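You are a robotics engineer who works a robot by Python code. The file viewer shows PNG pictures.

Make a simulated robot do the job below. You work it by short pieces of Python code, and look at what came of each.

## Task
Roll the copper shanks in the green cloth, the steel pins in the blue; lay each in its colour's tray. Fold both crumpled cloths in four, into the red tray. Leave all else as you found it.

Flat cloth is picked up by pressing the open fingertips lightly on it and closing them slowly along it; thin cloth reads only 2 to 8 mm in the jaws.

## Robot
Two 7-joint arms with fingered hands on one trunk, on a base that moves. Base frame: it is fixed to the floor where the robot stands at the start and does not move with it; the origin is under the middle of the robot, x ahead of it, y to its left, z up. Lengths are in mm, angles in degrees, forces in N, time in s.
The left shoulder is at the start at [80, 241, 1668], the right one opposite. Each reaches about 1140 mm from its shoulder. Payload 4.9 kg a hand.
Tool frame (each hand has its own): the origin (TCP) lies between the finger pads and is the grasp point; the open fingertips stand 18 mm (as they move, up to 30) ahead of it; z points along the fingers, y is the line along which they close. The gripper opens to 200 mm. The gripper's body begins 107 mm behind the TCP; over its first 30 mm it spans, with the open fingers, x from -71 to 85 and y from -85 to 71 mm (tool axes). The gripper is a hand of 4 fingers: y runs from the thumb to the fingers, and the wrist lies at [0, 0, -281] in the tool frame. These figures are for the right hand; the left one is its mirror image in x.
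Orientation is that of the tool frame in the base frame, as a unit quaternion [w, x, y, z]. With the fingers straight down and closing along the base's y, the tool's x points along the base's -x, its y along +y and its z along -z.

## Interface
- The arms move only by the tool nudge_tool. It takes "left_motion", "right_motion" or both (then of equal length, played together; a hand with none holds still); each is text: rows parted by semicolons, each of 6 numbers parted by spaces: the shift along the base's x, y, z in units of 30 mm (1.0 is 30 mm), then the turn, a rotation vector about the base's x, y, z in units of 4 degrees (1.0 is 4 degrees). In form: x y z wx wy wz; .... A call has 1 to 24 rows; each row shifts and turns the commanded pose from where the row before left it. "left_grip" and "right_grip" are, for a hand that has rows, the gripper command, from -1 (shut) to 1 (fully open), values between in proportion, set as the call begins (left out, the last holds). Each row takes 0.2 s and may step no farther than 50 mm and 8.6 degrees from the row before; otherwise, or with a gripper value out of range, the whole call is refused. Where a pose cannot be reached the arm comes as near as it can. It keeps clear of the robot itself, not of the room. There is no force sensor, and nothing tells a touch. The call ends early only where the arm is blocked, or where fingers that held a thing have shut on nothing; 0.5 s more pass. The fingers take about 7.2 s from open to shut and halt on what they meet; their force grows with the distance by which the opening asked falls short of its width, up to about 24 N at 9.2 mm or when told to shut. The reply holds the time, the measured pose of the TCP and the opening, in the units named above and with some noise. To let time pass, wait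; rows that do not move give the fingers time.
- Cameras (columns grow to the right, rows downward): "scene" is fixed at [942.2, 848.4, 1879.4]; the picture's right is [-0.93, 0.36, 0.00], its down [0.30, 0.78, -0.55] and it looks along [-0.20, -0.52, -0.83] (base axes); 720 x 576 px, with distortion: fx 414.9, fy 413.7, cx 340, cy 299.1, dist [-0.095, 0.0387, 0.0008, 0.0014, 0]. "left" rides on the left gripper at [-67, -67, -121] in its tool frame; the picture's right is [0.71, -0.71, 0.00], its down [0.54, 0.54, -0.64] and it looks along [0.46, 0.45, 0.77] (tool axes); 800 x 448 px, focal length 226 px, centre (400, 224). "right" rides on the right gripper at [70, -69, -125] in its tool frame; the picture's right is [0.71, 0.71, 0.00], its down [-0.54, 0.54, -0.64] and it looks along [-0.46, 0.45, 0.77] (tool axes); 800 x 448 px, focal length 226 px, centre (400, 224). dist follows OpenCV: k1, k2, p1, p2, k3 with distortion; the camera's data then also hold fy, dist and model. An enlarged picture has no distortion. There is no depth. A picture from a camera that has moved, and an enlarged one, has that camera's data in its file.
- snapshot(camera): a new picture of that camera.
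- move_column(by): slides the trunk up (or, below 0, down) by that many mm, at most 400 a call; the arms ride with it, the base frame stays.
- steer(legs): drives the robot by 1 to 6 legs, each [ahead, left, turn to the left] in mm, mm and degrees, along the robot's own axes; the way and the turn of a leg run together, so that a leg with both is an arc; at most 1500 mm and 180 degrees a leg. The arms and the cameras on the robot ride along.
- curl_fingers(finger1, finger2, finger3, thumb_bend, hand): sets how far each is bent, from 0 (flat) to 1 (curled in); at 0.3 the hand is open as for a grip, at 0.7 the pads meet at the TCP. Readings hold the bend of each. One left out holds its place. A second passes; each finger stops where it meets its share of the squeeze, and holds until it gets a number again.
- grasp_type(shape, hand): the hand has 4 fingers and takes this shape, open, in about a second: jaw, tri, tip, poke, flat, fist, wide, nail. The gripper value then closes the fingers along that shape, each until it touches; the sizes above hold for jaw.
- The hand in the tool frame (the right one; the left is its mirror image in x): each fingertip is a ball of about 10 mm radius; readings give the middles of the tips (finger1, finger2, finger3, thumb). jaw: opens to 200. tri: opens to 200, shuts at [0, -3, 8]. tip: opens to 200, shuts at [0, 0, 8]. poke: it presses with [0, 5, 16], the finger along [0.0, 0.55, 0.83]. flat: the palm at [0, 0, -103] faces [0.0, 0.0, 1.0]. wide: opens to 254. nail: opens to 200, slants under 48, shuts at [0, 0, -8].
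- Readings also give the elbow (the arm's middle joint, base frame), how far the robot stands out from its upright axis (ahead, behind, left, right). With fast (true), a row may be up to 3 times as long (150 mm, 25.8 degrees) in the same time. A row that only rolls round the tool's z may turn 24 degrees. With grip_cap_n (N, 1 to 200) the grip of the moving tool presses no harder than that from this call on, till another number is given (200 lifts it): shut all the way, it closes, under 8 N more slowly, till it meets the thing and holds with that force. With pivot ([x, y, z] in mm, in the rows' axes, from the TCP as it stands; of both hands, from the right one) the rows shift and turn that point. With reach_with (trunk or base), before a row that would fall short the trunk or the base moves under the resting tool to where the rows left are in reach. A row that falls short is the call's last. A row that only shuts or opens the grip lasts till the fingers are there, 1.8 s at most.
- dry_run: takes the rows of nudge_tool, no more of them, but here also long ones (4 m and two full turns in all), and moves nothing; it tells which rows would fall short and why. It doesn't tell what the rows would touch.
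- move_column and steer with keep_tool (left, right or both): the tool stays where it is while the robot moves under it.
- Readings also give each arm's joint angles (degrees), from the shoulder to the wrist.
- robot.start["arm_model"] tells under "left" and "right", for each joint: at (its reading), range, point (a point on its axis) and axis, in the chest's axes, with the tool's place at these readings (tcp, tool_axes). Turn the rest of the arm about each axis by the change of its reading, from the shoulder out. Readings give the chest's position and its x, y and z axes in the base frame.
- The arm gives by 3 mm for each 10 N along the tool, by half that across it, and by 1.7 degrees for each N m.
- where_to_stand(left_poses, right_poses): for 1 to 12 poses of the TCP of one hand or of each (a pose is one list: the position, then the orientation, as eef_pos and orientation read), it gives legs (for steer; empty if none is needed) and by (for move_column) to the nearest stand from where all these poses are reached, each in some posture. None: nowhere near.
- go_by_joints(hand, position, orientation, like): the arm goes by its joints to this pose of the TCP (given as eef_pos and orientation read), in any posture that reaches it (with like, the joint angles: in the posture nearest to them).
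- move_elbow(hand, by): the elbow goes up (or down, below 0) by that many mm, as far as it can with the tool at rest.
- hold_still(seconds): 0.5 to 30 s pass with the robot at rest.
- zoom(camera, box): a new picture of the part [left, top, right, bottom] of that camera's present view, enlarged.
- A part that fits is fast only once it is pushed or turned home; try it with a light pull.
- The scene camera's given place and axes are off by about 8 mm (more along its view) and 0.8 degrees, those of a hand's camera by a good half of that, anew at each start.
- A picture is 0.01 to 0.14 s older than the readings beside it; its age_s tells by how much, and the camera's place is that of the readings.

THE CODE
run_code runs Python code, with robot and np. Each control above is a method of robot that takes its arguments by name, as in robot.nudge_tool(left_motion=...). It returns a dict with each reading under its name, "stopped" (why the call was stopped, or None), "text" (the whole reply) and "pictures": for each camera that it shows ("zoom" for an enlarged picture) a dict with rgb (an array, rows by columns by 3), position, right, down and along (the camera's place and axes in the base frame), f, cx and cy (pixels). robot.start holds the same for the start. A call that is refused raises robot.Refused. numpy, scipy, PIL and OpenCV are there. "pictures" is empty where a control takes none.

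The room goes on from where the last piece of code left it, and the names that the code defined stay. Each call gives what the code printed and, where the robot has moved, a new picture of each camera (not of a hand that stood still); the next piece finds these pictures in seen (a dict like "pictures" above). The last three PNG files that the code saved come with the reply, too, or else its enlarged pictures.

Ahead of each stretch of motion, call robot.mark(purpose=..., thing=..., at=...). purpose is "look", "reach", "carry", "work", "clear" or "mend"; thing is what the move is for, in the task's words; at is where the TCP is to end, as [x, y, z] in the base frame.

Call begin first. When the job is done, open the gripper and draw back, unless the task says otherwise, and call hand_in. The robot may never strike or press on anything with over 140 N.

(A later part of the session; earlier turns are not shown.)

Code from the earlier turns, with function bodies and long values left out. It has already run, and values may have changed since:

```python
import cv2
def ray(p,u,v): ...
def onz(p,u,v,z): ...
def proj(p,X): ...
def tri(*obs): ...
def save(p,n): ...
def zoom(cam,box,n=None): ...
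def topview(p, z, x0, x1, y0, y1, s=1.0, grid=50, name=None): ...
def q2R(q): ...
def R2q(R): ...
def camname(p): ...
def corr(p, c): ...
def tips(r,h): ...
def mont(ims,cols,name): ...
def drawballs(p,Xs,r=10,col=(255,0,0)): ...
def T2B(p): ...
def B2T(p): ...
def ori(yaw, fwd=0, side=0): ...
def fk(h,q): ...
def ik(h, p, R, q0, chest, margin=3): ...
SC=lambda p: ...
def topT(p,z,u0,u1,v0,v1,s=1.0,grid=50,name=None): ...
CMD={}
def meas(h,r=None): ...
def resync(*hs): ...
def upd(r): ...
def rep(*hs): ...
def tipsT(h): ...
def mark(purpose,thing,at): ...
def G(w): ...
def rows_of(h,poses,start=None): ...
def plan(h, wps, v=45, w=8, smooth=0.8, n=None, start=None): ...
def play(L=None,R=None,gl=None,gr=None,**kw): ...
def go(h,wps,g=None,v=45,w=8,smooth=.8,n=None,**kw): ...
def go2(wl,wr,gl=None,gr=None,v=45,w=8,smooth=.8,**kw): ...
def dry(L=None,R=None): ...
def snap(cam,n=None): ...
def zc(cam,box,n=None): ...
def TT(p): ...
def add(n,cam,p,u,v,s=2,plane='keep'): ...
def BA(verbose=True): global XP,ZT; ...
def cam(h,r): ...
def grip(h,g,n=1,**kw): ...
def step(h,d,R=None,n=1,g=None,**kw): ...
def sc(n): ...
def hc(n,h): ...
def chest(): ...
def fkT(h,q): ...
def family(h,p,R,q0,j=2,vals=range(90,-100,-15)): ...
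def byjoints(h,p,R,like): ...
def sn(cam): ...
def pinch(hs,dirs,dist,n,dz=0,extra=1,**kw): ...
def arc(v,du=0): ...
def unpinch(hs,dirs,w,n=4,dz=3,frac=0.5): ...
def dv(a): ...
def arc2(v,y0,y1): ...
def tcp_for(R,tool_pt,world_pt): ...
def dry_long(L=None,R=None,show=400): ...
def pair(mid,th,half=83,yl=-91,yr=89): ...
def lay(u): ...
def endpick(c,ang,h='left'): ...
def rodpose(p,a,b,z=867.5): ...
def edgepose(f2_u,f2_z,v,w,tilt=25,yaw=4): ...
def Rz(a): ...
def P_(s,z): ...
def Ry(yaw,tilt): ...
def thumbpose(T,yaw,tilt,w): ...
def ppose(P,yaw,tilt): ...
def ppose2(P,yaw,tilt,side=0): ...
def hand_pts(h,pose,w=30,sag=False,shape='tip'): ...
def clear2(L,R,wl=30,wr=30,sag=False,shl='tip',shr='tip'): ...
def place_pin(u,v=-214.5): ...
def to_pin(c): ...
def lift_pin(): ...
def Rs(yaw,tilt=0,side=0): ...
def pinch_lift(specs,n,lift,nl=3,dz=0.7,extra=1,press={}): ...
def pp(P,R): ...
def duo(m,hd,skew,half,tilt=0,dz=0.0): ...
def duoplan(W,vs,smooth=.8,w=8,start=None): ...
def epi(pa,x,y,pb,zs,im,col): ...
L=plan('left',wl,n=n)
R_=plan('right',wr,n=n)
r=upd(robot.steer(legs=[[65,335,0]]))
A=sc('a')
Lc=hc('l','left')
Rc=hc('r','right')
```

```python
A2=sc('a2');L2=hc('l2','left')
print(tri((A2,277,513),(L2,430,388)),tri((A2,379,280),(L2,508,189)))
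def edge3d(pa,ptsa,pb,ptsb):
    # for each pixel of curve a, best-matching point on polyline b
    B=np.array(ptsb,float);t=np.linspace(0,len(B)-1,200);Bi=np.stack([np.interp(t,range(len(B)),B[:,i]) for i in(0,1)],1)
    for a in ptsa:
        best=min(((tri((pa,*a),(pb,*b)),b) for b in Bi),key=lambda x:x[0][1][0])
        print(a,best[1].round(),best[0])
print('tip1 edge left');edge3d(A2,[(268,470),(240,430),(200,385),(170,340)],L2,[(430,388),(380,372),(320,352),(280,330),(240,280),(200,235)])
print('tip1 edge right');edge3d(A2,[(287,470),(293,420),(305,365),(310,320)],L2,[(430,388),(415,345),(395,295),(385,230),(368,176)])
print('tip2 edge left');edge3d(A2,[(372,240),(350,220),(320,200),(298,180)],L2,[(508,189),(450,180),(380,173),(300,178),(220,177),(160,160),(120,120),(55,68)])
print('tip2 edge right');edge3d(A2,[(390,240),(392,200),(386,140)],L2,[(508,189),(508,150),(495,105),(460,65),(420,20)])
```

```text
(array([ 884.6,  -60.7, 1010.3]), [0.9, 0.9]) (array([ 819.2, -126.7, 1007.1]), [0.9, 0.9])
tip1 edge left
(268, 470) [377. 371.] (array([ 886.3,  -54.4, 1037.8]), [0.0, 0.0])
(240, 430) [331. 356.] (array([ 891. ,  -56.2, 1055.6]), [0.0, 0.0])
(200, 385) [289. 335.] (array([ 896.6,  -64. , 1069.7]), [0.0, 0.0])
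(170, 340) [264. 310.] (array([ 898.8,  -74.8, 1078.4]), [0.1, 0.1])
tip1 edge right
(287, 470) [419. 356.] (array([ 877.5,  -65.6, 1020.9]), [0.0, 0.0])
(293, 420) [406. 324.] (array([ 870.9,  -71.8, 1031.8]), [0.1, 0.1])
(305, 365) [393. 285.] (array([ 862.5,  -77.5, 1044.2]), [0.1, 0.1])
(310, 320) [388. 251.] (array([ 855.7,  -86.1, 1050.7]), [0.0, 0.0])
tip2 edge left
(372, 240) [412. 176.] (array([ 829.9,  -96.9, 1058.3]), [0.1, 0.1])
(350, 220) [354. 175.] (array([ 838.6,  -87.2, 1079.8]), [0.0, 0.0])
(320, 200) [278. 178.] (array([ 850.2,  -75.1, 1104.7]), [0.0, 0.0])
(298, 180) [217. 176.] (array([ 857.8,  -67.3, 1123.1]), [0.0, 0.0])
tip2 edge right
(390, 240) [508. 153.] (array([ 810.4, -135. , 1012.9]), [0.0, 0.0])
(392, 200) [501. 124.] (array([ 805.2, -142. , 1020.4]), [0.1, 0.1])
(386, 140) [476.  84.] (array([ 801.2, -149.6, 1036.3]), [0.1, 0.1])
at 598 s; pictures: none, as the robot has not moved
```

```python
RLh=Rz(-6)@ori(0,0,-90)
Pp=np.array([881.5,-62.5,1024.]);tp=tcp_for(RLh,(0,0,8),Pp)+[0,-2.5,0]
wl=[(tp+[-15,80,15],RLh,30),(tp+[2,25,0],RLh,16),(tp,RLh,9)]
L=plan('left',wl,smooth=.6);r=dry_long(L,None)
if 'every row' in r['text']:
    mark('reach','corner of the orange cloth',tp)
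    play(L=L);rep('left');print(tipsT('left'))
    zoom('left',(300,110,520,290),'l');zoom('scene',(240,200,330,290),'a')
```

```text
every row is in reach
left fingertips at the last pose, as now bent (base frame): [[874.0, 132.0, 1170.0], [906.0, 115.0, 1024.0], [874.0, 133.0, 878.0], [846.0, 109.0, 1024.0]]
left p [ 881.5  -58.  1024.5] err [-0.8 -0.9  0.5] rot err [-0.  -0.2  0.1] w 40.6 tip q [26, 42, -59, 43, 129, -84, -19]
   tips [[-146.2, -0.2, -13.3], [0.3, 30.7, 7.9], [145.5, 0.1, -13.1], [0.3, -29.8, 8.1]] bend [0.0, 0.62, 0.0, 0.62]
[[ 882.14033216  -44.64080464 1170.69542626]
 [ 911.26191036  -69.01068862 1024.32417758]
 [ 883.57105488  -45.04804605  878.99899641]
 [ 851.06588068  -62.95514325 1024.08255688]]
at 603 s; pictures: scene, left, l.png, a.png
```

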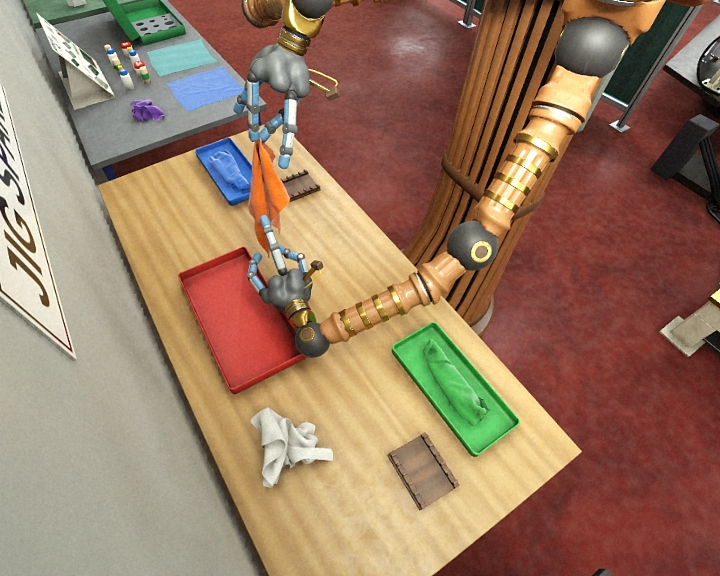

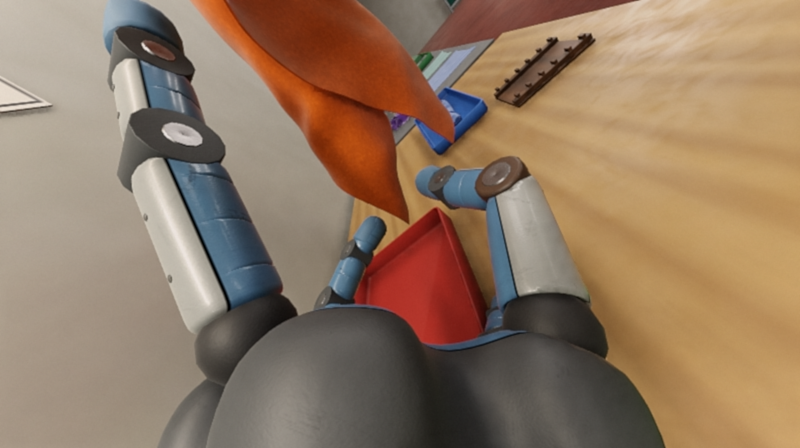

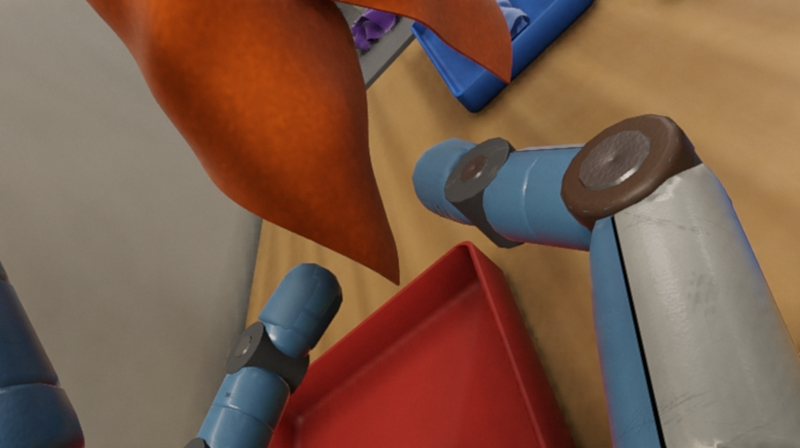

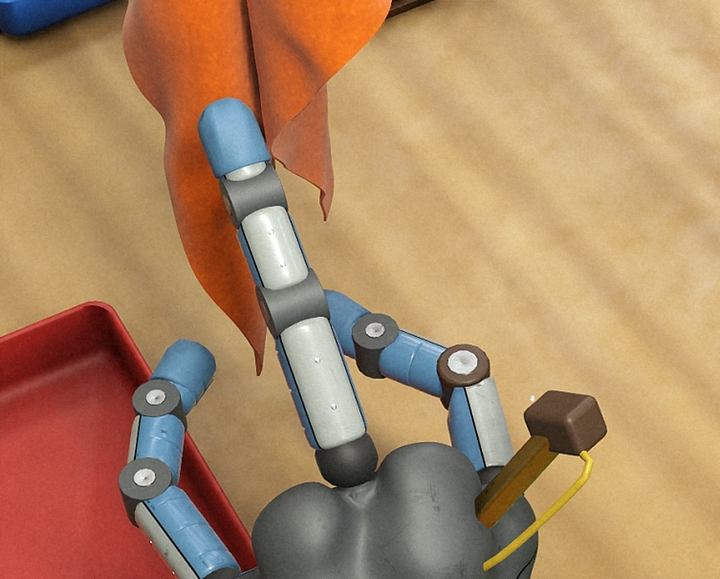

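```python
Lc=hc('l','left');print(tri((sc('a'),259,376),(Lc,398,285)))
p,R=CMD['left'];q=p+np.array([-0.3,3.5,2.0])
play(L=[(p+(q-p)*min(1,(k+1)/3),R) for k in range(9)],gl=-1);rep('left')
zoom('left',(300,110,520,290),'l')
```

```text
(array([ 883.9,  -61.7, 1009.5]), [0.4, 0.4])
left p [ 880.8  -54.7 1025.7] err [-1.2 -1.1 -0.3] rot err [-0.  -0.1 -0. ] w 0.0 tip q [26, 42, -59, 44, 129, -84, -18]
   tips [[-141.0, 0.1, -9.3], [-0.1, 8.3, 12.1], [138.8, -0.7, -7.7], [-0.2, -5.7, 9.2]] bend [0.0, 0.67, 0.03, 0.7]
at 607 s; pictures: scene, left, l.png
```

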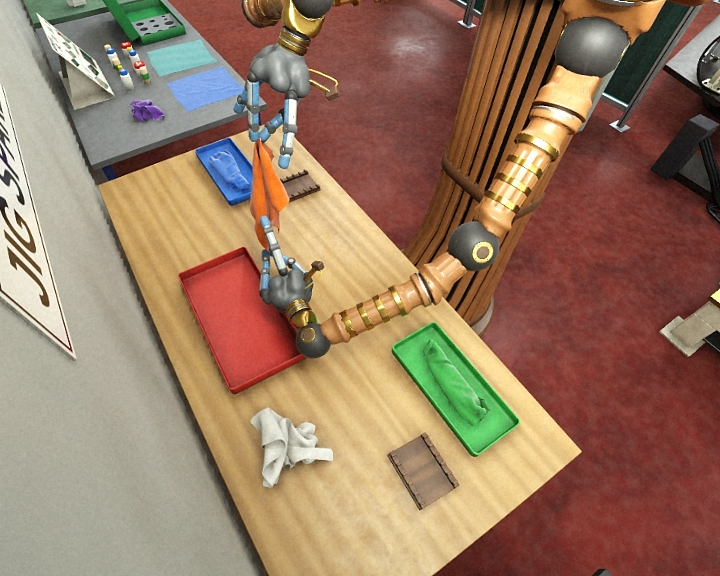

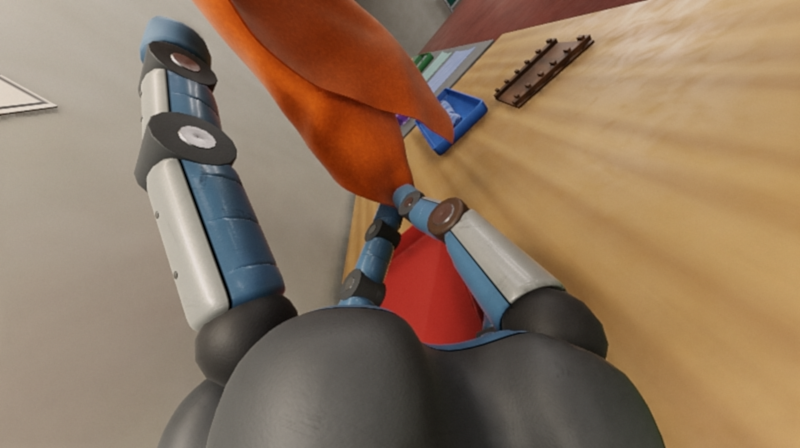

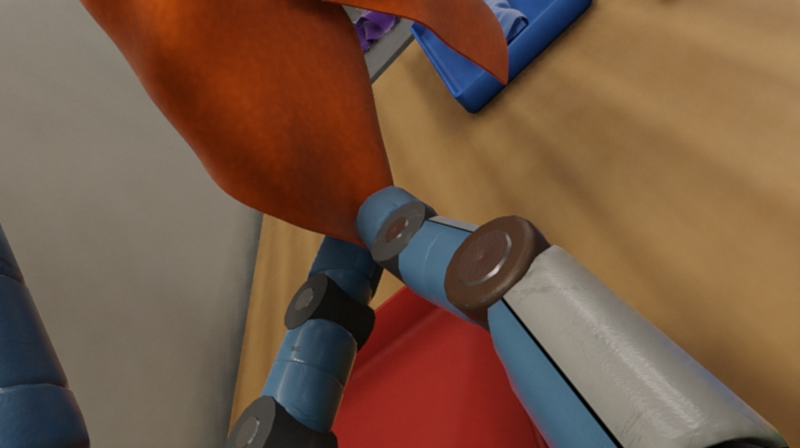

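```python
wl=[((860,10,1110),Rs(-4,8,-68),28),((825,48,1230),Rs(0,20,-40),28),((800,15,1345),Rs(0,30,-15),28)]
wr=[((820,-190,1300),Rs(0,28,10),28),((805,-225,1225),Rs(0,22,32),28),((785,-205,1160),Rs(0,12,58),28)]
n=max(len(plan('left',wl)),len(plan('right',wr)))+2;L=plan('left',wl,n=n);R_=plan('right',wr,n=n)
print(n,clear2(L,R_,0,0,True),[round(np.linalg.norm(a[0]-b[0])) for a,b in zip(L,R_)]);r=dry_long(L,R_,700)
```

```text
17 [170, 152, 130, 109, 90, 73, 58, 48, 45, 49, 53, 57, 62, 71, 82, 92, 99] [317, 305, 291, 281, 274, 267, 260, 256, 257, 261, 264, 264, 264, 268, 275, 282, 288]
every row is in reach
left fingertips at the last pose, as now bent (base frame): [[799.0, 62.0, 1368.0], [792.0, 167.0, 1341.0], [769.0, 284.0, 1312.0], [780.0, 171.0, 1333.0]]
right fingertips at the last pose, as now bent (base frame): [[787.0, 19.0, 1255.0], [819.0, -32.0, 1156.0], [833.0, -97.0, 1060.0], [801.0, -36.0, 1153.0]]
at 611 s; pictures: scene, left
```

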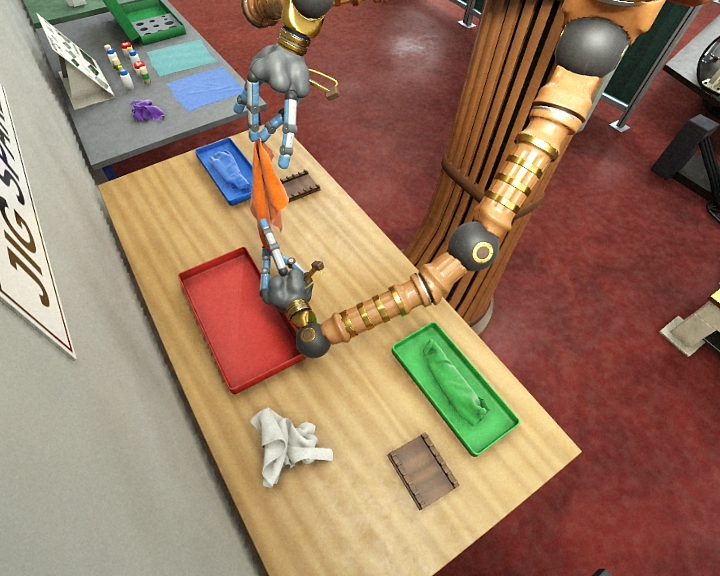

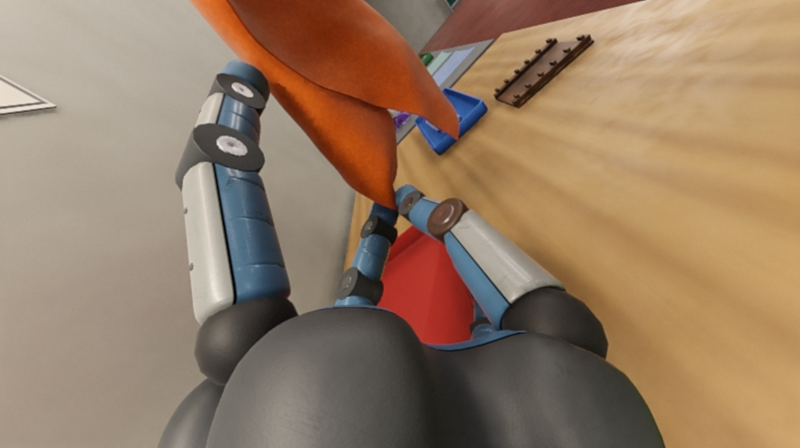

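```python
zoom('left',(350,160,450,240),'l');zoom('scene',(245,215,305,275),'a')
r=upd(robot.snapshot(camera='left'));rep('left')
```

```text
left p [ 880.8  -54.7 1025.7] err [-1.2 -1.1 -0.3] rot err [-0.  -0.1 -0. ] w 0.0 tip q [26, 42, -59, 44, 129, -84, -18]
   tips [[-141.0, 0.1, -9.3], [-0.1, 8.3, 12.1], [138.8, -0.7, -7.7], [-0.2, -5.7, 9.2]] bend [0.0, 0.67, 0.03, 0.7]
at 613 s; pictures: l.png, a.png
```

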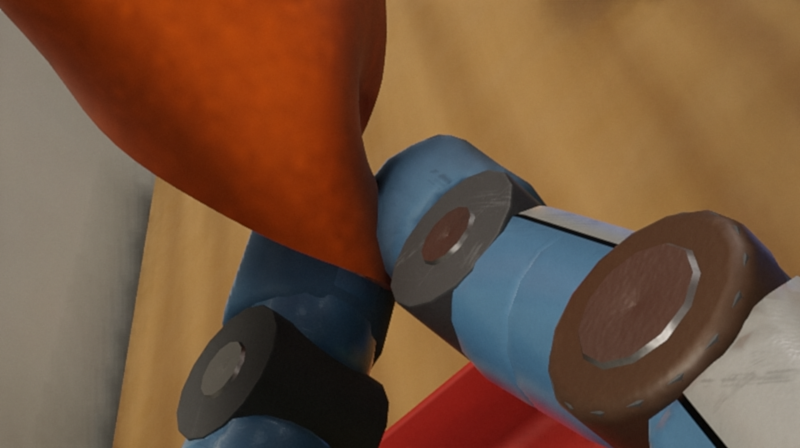

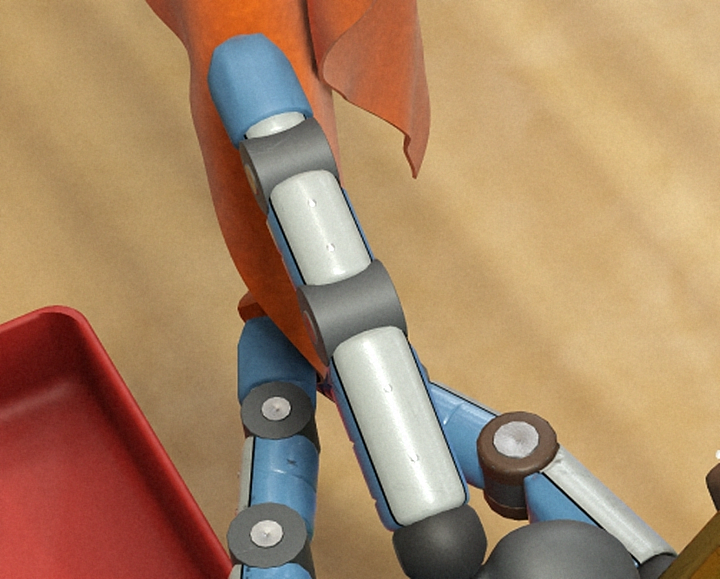

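```python
Lc=hc('l','left');A=sc('a');p,R=meas('left')
T=tipsT('left')
im=drawballs(Lc,[T[1],T[3]]);q=proj(Lc,((T[1]+T[3])/2)[None])[0];cv2.circle(im,(int(q[0]),int(q[1])),4,(0,255,0),-1)
im2=drawballs(A,[T[1],T[3]]);q=proj(A,((T[1]+T[3])/2)[None])[0];cv2.circle(im2,(int(q[0]),int(q[1])),4,(0,255,0),-1)
save(im,'l');save(im2,'a');print(T,tri((A,327,378),(Lc,390,288)))
```

```text
[[ 881.59193783  -45.38071539 1166.6990253 ]
 [ 887.76985304  -67.56869951 1025.81773937]
 [ 881.18073382  -46.97310482  886.89814037]
 [ 874.15318142  -63.20967386 1025.88949741]] (array([ 877.7,  -53.4, 1029.9]), [1.4, 1.4])
at 613 s; pictures: l.png, a.png
```

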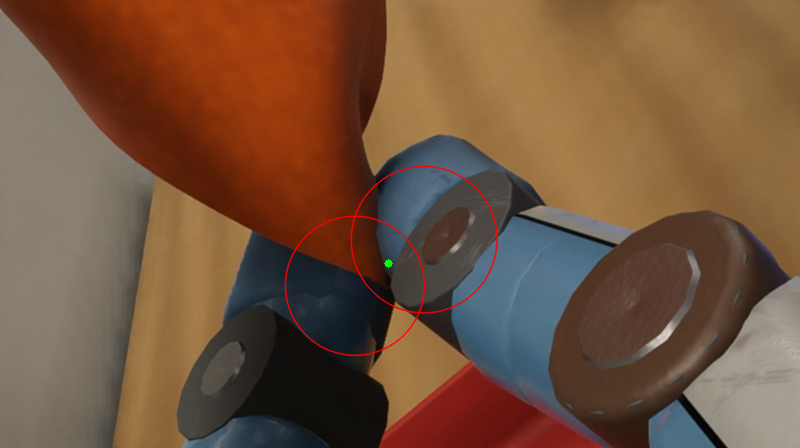

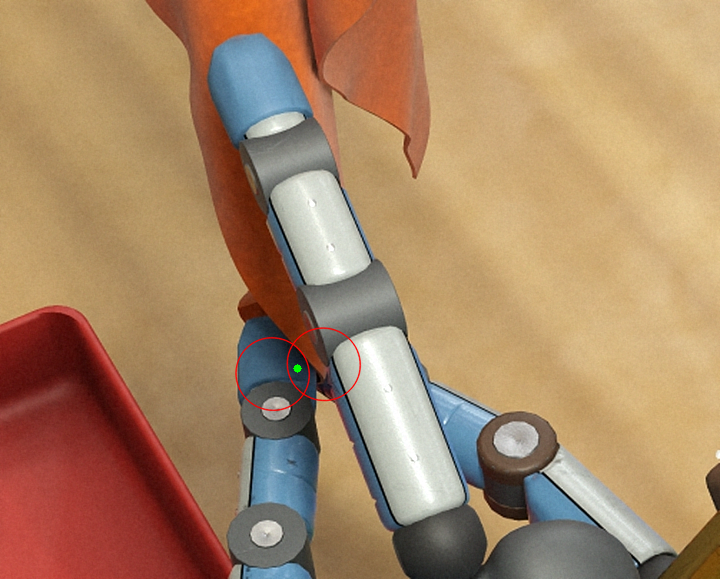

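```python
mark('work','orange cloth',L[-1][0])
play(L[:6],R_[:6]);rep()
zoom('left',(300,110,520,290),'l');zoom('scene',(220,130,350,300),'a')
```

```text
left p [ 854.2   11.7 1123.4] err [-2.  -0.9  0.9] rot err [0.1 0.2 0. ] w 0.0 tip q [56, 44, -76, 91, 102, -68, 15]
   tips [[-115.9, -0.3, 6.2], [-7.5, 6.4, 11.5], [115.5, -0.5, 5.4], [-0.7, -7.0, 11.2]] bend [0.26, 0.68, 0.26, 0.7]
right p [ 816.5 -191.3 1293. ] err [-1.8 -1.3  1.2] rot err [ 0.2  0.1 -0.1] w 0.0 tip q [50, 74, -76, 127, 63, -90, 70]
   tips [[116.2, 0.8, 6.3], [1.7, 9.4, 12.1], [-115.7, -0.5, 5.9], [0.6, -8.6, 11.3]] bend [0.26, 0.67, 0.26, 0.7]
at 615 s; pictures: scene, right, left, l.png, a.png
```

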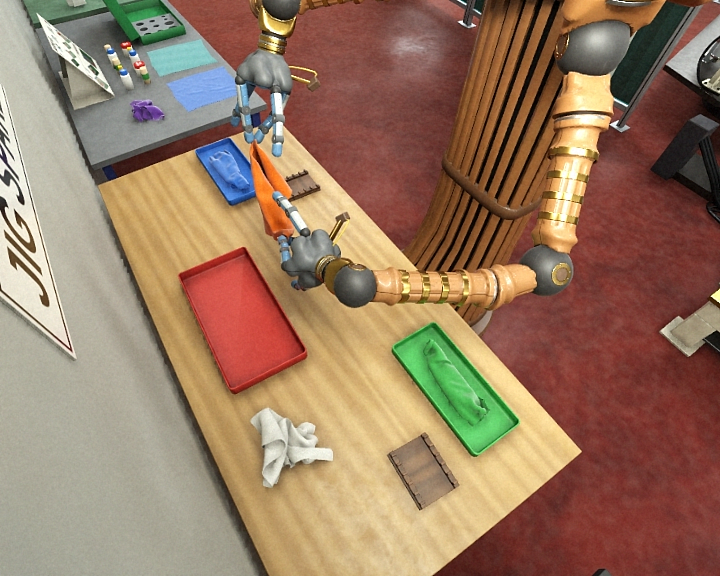

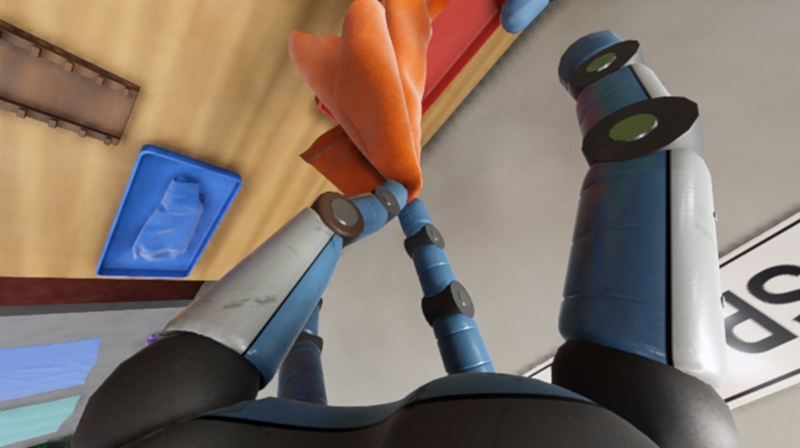

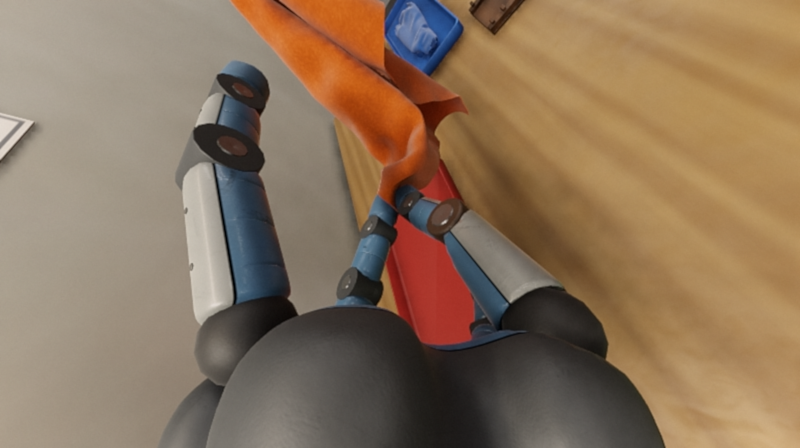

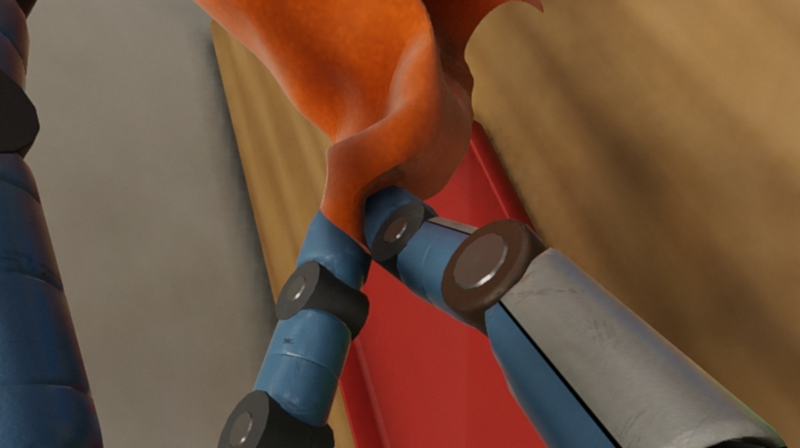

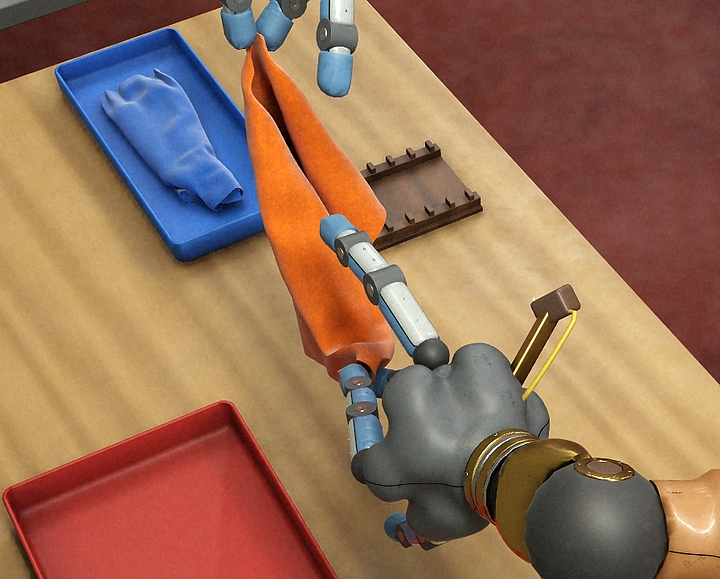

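```python
play(L[6:],R_[6:]);rep('left')
pr_,Rr_=CMD['right']
mark('clear','orange cloth',(770,-290,1110))
go('right',[(pr_+[0,-4,0],Rr_,3),((770,-290,1110),Rs(0,0,78),20)],g=G(40),smooth=.6);rep()
upd(robot.hold_still(seconds=1.5))
zoom('scene',(220,130,400,320),'a');zoom('right',(330,0,620,240),'r');save(sn('left'),'l')
```

```text
left p [ 799.9   13.7 1345.1] err [-0.1 -1.3  0.1] rot err [-0.1 -0.   0. ] w 0.0 tip q [46, 81, -74, 130, 66, -88, 79]
   tips [[-115.9, -0.3, 6.2], [-8.6, 5.6, 10.6], [115.5, -0.5, 5.4], [0.0, -5.5, 10.0]] bend [0.26, 0.68, 0.26, 0.7]
left p [ 799.8   13.4 1345.2] err [-0.2 -1.6  0.2] rot err [-0.1 -0.   0. ] w 0.0 tip q [46, 82, -74, 130, 66, -88, 80]
   tips [[-115.9, -0.3, 6.2], [-8.6, 5.6, 10.6], [115.5, -0.5, 5.4], [0.2, -4.3, 9.4]] bend [0.26, 0.68, 0.26, 0.7]
right p [ 769.3 -291.4 1110.9] err [-0.7 -1.4  0.9] rot err [ 0.5  0.2 -0.3] w 41.1 tip q [73, 39, -77, 86, 116, -87, 6]
   tips [[146.3, -0.1, -12.6], [0.2, 30.4, 7.8], [-145.8, 0.1, -13.0], [0.1, -29.4, 8.1]] bend [0.0, 0.62, 0.0, 0.62]
at 628 s; pictures: scene, right, left, a.png, r.png, l.png
```

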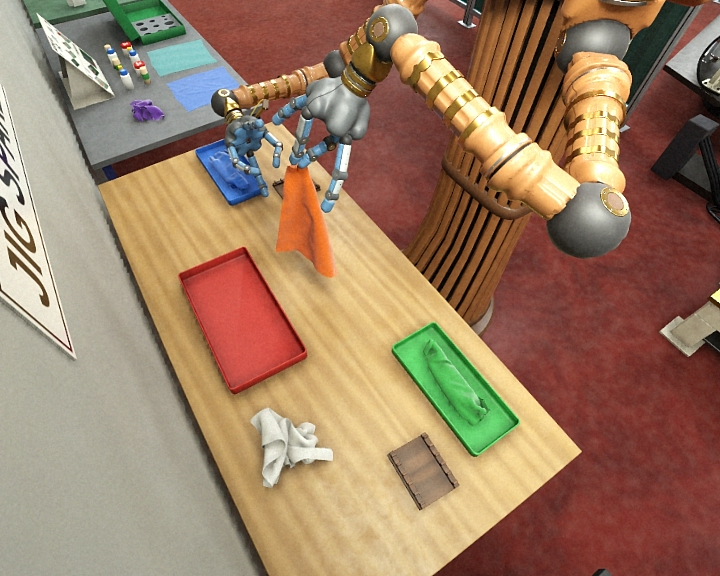

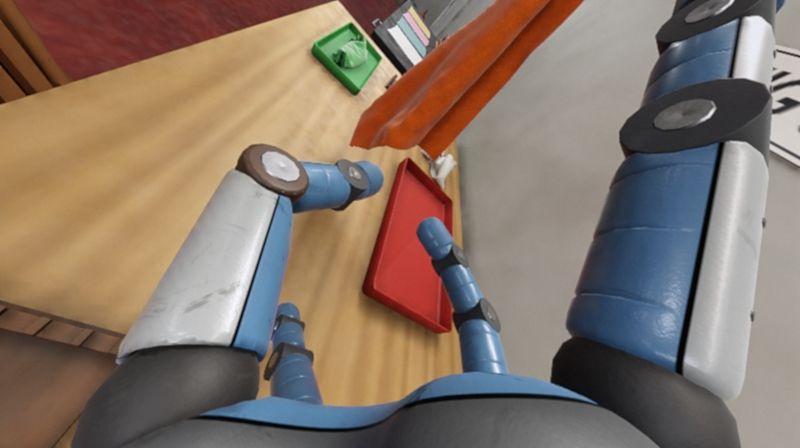

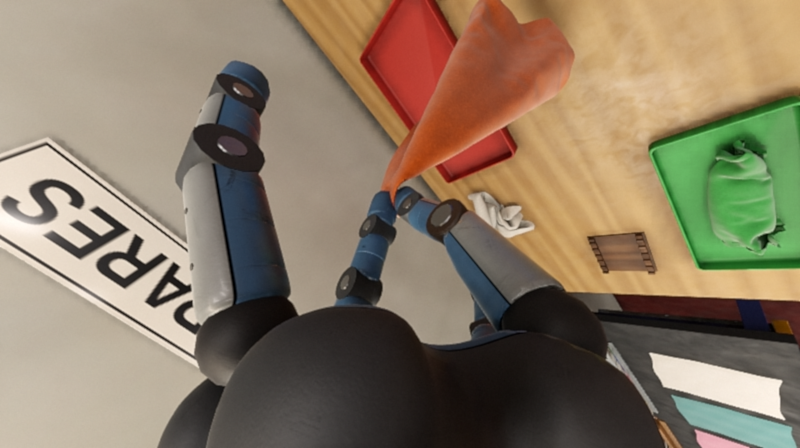

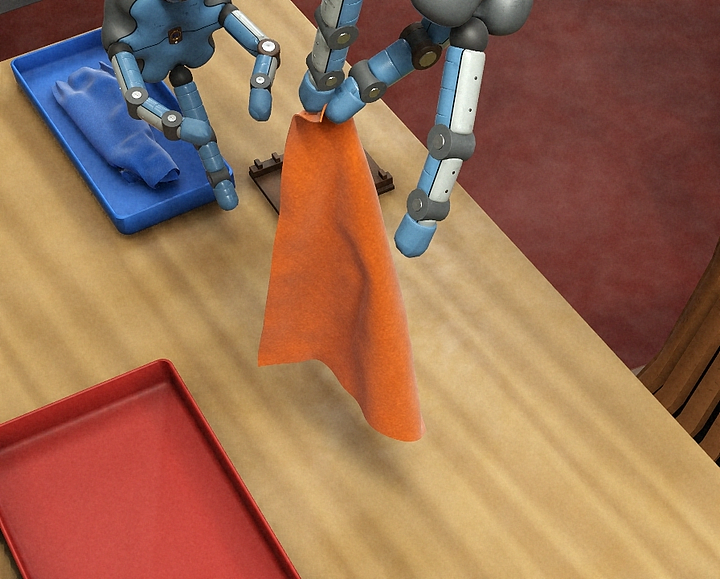

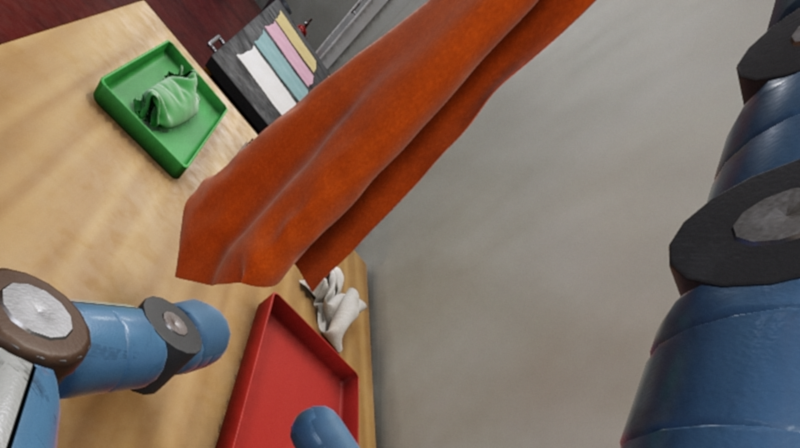

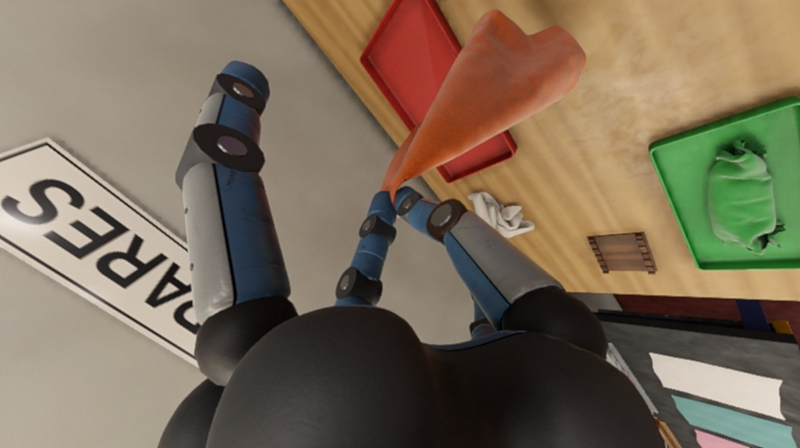

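```python
import time
time.sleep(2.0)
zoom('scene',(262,205,345,290),'a');zoom('right',(340,70,500,190),'r');zoom('left',(350,120,470,240),'l')
```

```text
at 633 s; pictures: a.png, r.png, l.png
```

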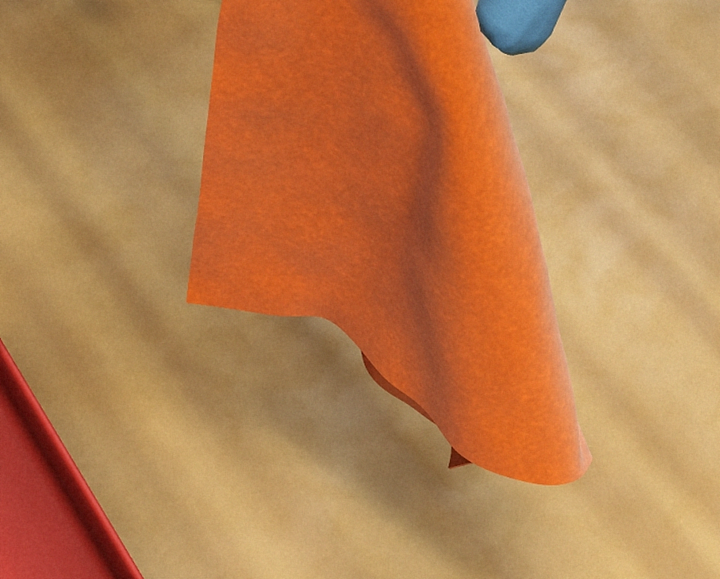

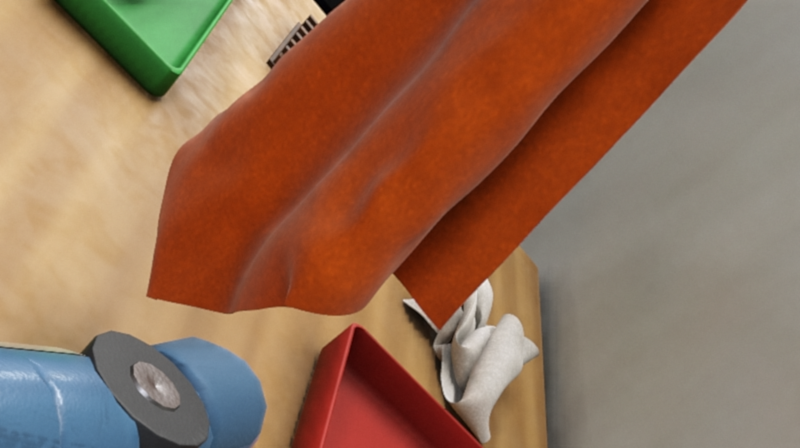

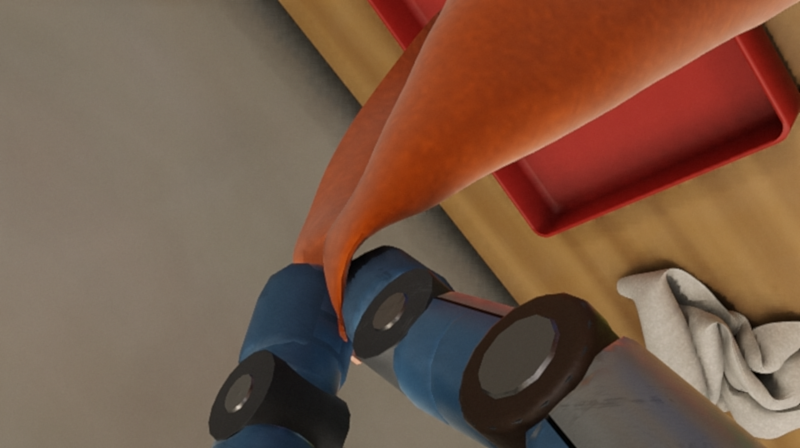

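```python
A=sc('a');Rc=hc('r','right')
F=tri((A,187,302),(Rc,439,330));print(F,tri((A,449,467),(Rc,148,296)))
print('side edge');edge3d(A,[(195,230),(205,150),(220,5)],Rc,[(439,330),(525,240),(640,115),(745,0)])
print('low edge');edge3d(A,[(210,306),(240,312),(270,316)],Rc,[(439,330),(394,272),(360,228)])
print(np.linalg.norm(F[0]-tipsT('left')[1]))
```

```text
(array([ 858.9,  -47.3, 1046.2]), [0.5, 0.5]) (array([766.4,  -8.1, 923.9]), [5.1, 5.1])
side edge
(195, 230) [501. 265.] (array([ 852.3,  -44.3, 1086. ]), [0.0, 0.0])
(205, 150) [589. 171.] (array([ 846.5,  -35.3, 1133.5]), [0.0, 0.0])
(220, 5) [739.   7.] (array([ 834.6,  -30. , 1201.7]), [0.0, 0.0])
low edge
(210, 306) [429. 317.] (array([ 852.4,  -42.2, 1044.9]), [0.0, 0.0])
(240, 312) [415. 299.] (array([ 843.5,  -35. , 1042.9]), [0.1, 0.1])
(270, 316) [400. 279.] (array([ 834. ,  -28.5, 1041.3]), [0.0, 0.0])
303.41009678642587
at 633 s; pictures: none, as the robot has not moved
```

```python
pl_,Rl_=CMD['left'];Pl=pl_+Rl_@[0,0,10]
Rl2=Rz(-24)@Rl_;RRh=Rz(13)@ori(0,0,90)
wl=[(tcp_for(Rl2,(0,0,10),Pl),Rl2,10)]
wr=[((825,-190,1070),RRh,20),((840,-135,1060),RRh,14)]
n=12;L=plan('left',wl,n=n,smooth=1.5);R_=plan('right',wr,n=n)
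r=dry_long(L,R_)
if 'every row' in r['text']:
    mark('reach','corner of the orange cloth',(828,-62,1060))
    play(L,R_);rep();time.sleep(3)
    zoom('scene',(245,185,345,290),'a');zoom('right',(320,60,540,240),'r')
```

```text
every row is in reach
left fingertips at the last pose, as now bent (base frame): [[753.0, 66.0, 1368.0], [789.0, 163.0, 1342.0], [816.0, 282.0, 1312.0], [782.0, 173.0, 1335.0]]
right fingertips at the last pose, as now bent (base frame): [[855.0, 23.0, 1206.0], [874.0, 55.0, 1060.0], [855.0, 23.0, 914.0], [819.0, 30.0, 1060.0]]
left p [ 800.9   15.8 1345.2] err [-0.6 -1.   0.2] rot err [ 0.3 -0.  -0. ] w 0.0 tip q [50, 79, -72, 125, 78, -80, 48]
   tips [[-139.2, 0.3, -7.3], [-15.0, -6.6, -1.4], [138.5, -0.4, -6.3], [0.2, 4.5, 3.9]] bend [0.0, 0.76, 0.0, 0.87]
right p [ 840.2 -135.8 1059.7] err [ 0.2 -0.8 -0.3] rot err [ 0.2  0.2 -0.3] w 41.1 tip q [36, 44, -67, 51, 131, -91, -14]
   tips [[146.3, -0.1, -12.6], [0.2, 30.4, 7.8], [-145.8, 0.1, -13.0], [0.1, -29.4, 8.1]] bend [0.0, 0.62, 0.0, 0.62]
at 641 s; pictures: scene, right, left, a.png, r.png
```

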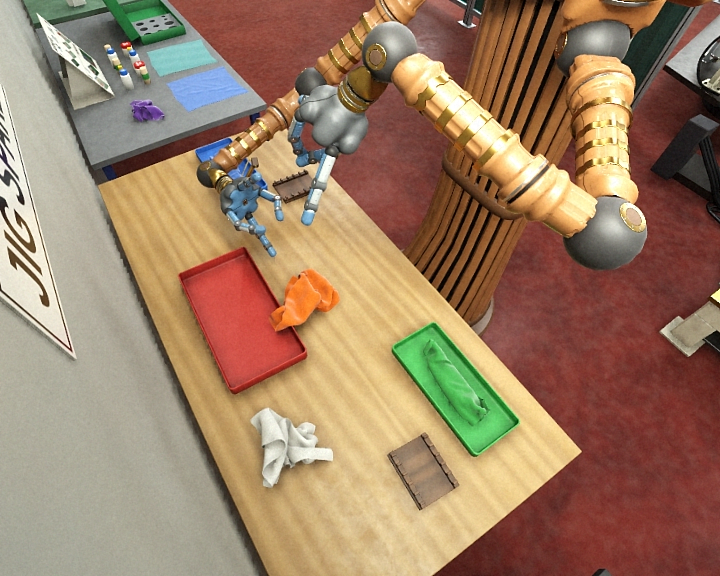

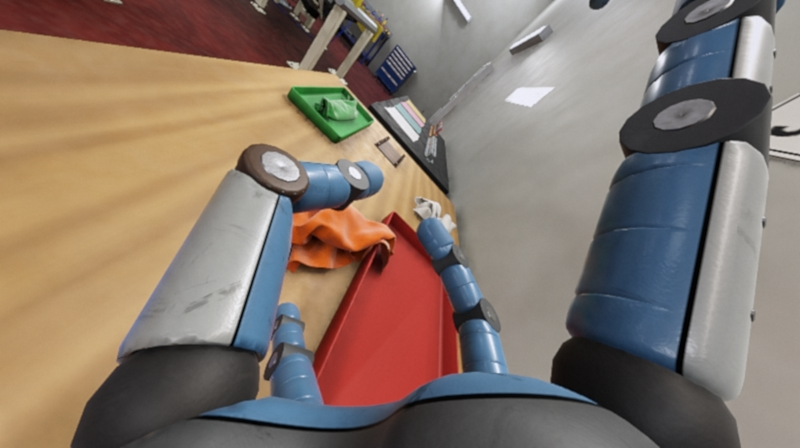

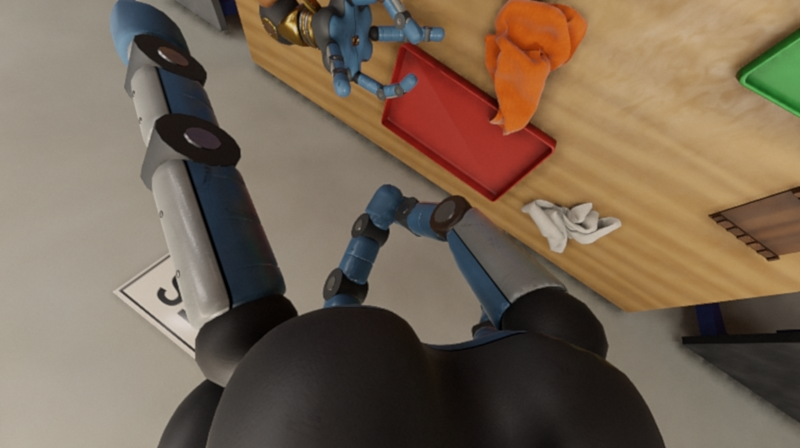

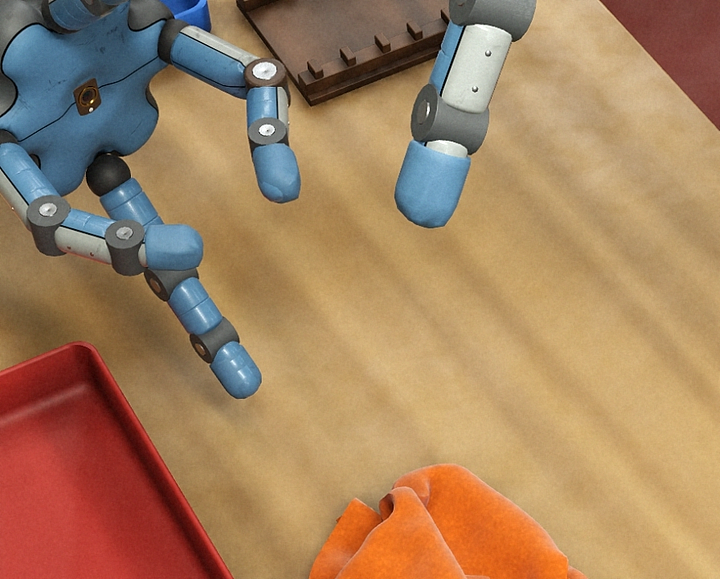

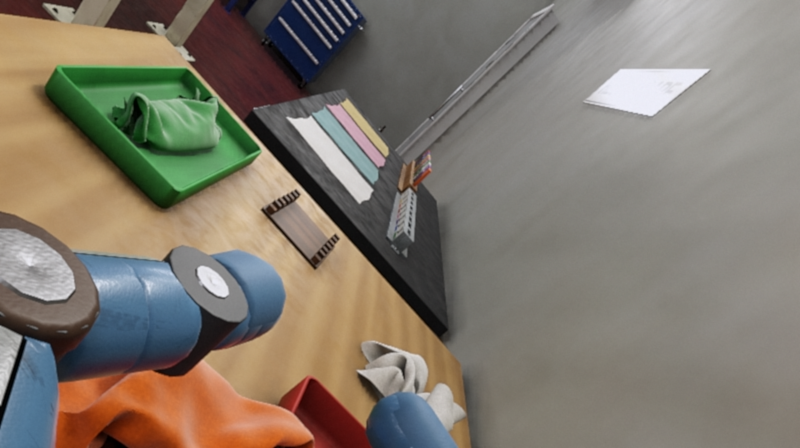

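```python
zoom('scene',(260,255,350,340),'a');zoom('left',(460,0,620,150),'l');zoom('right',(280,190,410,290),'r')
```

```text
at 641 s; pictures: a.png, l.png, r.png
```

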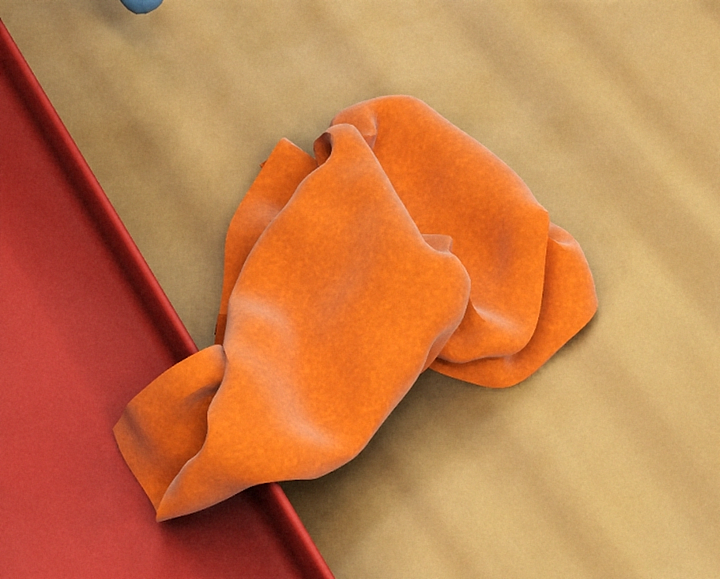

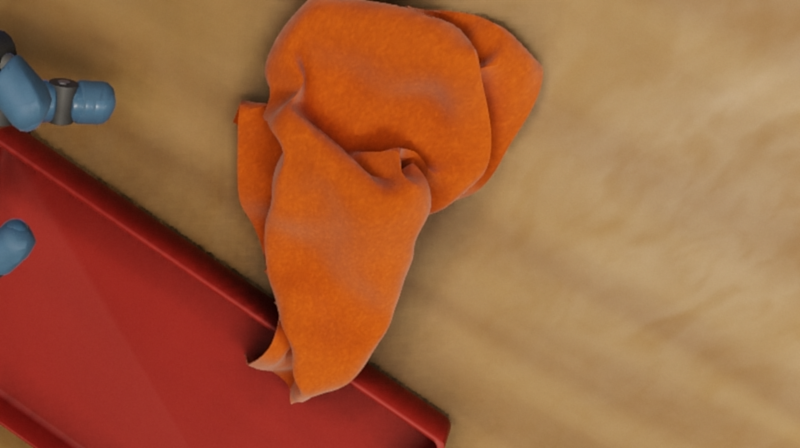

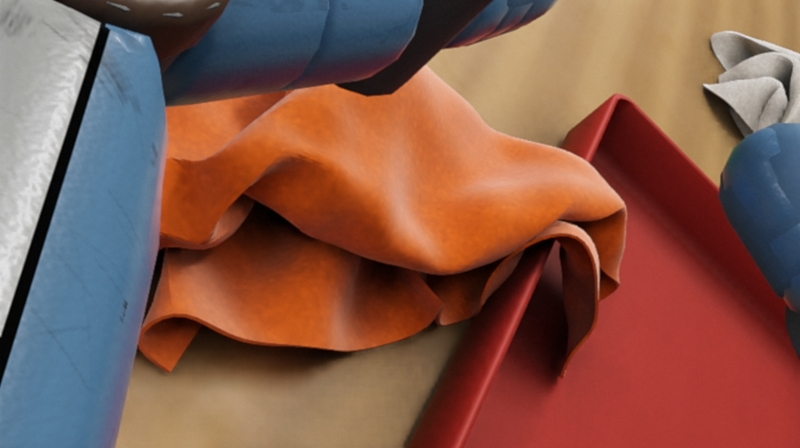

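```python
A=sc('a');Rc=hc('r','right');Lc=hc('l','left')
print('c1',tri((A,113,428),(Rc,562,378),(Lc,250,363)))
print('c2',tri((A,158,521),(Lc,292,403)),tri((A,158,521),(Lc,292,403),(Rc,618,290)),tri((A,158,521),(Lc,292,403),(Rc,626,208)))
print('c3',tri((A,283,138),(Lc,243,102)),tri((A,283,138),(Rc,140,330)),tri((A,261,165),(Rc,170,372)))
print('edge1');edge3d(A,[(128,400),(160,373),(195,352),(215,345)],Rc,[(562,378),(570,345),(567,280),(560,240),(545,232),(520,250),(490,285),(480,310),(440,322)])
print('edge2');edge3d(A,[(125,455),(140,485),(155,515)],Rc,[(562,378),(585,340),(600,300),(618,290),(624,250),(626,208)])
print('rim',onz(A,60,120,899),onz(A,170,310,899),onz(A,310,550,899))
topview(A,890,700,1000,-100,200,2.4,25,'c')
```

```text
c1 (array([949.1,  24.2, 873.7]), [3.0, 3.0, 4.1])
c2 (array([953.2,  74.7, 883. ]), [1.3, 1.3]) (array([954. ,  74.8, 883.8]), [2.0, 0.9, 1.7]) (array([943.7,  82.4, 904.2]), [12.4, 10.1, 13.7])
c3 (array([816.1, -72.4, 874.5]), [0.6, 0.6]) (array([815.8, -75.5, 870.9]), [0.5, 0.5]) (array([829.6, -73.8, 862.2]), [1.3, 1.3])
edge1
(128, 400) [570. 339.] (array([938. ,  22.1, 888.8]), [0.1, 0.1])
(160, 373) [568. 295.] (array([923.4,  25.3, 901.7]), [0.2, 0.2])
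(195, 352) [561. 247.] (array([908.6,  30.4, 912.2]), [0.0, 0.0])
(215, 345) [541. 235.] (array([899.8,  30.6, 910.4]), [0.0, 0.0])
edge2
(125, 455) [586. 338.] (array([949.6,  39.8, 880.5]), [0.0, 0.0])
(140, 485) [594. 317.] (array([950.6,  55.1, 879.5]), [0.1, 0.1])
(155, 515) [619. 281.] (array([952.9,  75.3, 887.6]), [0.0, 0.0])
rim [ 900.73900775 -114.87766668  899.        ] [905.27318732  -1.69630666 899.        ] [910.10122757 127.78298093 899.        ]
at 641 s; pictures: c.png
```

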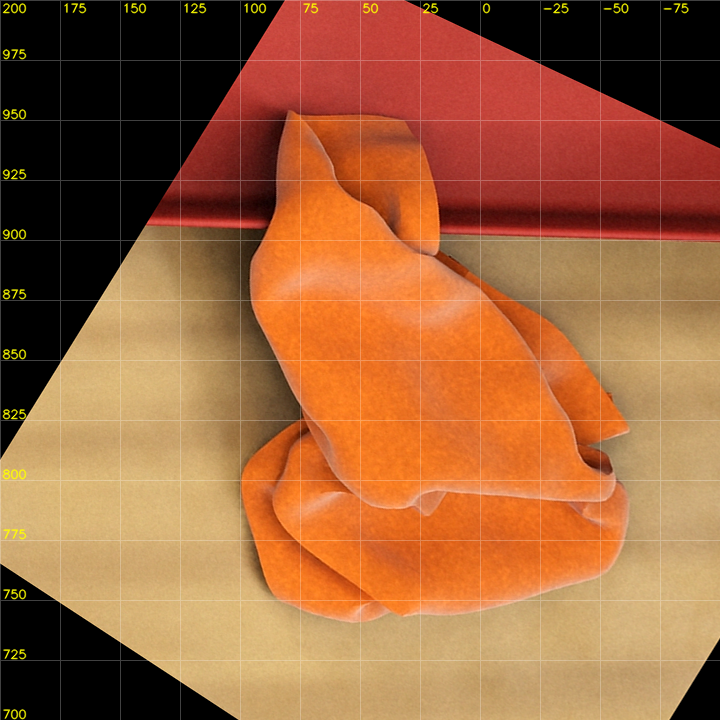

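```python
def tipspose(h,pose,w,sag=False):
    p,R=pose;s=(116,6) if sag else (146,-13)
    return np.array([p+R@np.array(t,float) for t in((s[0],0,s[1]),(0,w/2+10,8),(-s[0],0,s[1]),(0,-w/2-10,8))])
yw,tl=90,35
T0=np.array([932,6,877.]);T1=np.array([932,25,877.5]);T2=np.array([934,33,886.])
a0=thumbpose(T0+[0,-12,45],yw,tl,22);a1=thumbpose(T0,yw,tl,22);a2=thumbpose(T1,yw,tl,22)
wr=[((880,-90,1050),Rs(55,22,32),25),(*a0,22),(*a1,12),(*a2,7)]
wl=[((790,120,1250),Rs(-10,15,-40),25),((770,190,1130),Rs(0,0,-72),25)]
R_=plan('right',wr,smooth=.6);L=plan('left',wl,n=len(R_)-6);L+=[L[-1]]*6
print(len(R_),clear2(L,R_,40,25))
for k,ps in enumerate(R_): T=tipspose('right',ps,22);print(k,T[np.argmin(T[:,2])].round(),end=' ')
r=dry_long(L[:24],R_[:24])
```

```text
23 [182, 173, 165, 159, 155, 154, 155, 158, 164, 172, 181, 190, 201, 212, 210, 210, 213, 216, 218, 217, 212, 207, 205]
0 [ 853. -151.  914.] 1 [ 871. -156.  917.] 2 [ 891. -160.  921.] 3 [ 912. -163.  928.] 4 [ 931. -165.  937.] 5 [ 950. -165.  948.] 6 [ 968. -163.  961.] 7 [ 984. -159.  974.] 8 [1000. -147.  980.] 9 [1015. -127.  976.] 10 [1029. -106.  971.] 11 [1042.  -84.  966.] 12 [1054.  -62.  962.] 13 [916. -29. 949.] 14 [925. -16. 933.] 15 [931.  -7. 919.] 16 [932.  -2. 907.] 17 [932.   1. 896.] 18 [932.   4. 885.] 19 [932.   9. 878.] 20 [932.  15. 877.] 21 [932.  22. 877.] 22 [932.  25. 878.] every row is in reach
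left fingertips at the last pose, as now bent (base frame): [[722.0, 306.0, 1272.0], [712.0, 334.0, 1145.0], [706.0, 391.0, 1000.0], [718.0, 335.0, 1129.0]]
right fingertips at the last pose, as now bent (base frame): [[764.0, 186.0, 907.0], [900.0, 251.0, 907.0], [1050.0, 245.0, 907.0], [909.0, 203.0, 872.0]]
at 641 s; pictures: scene
```

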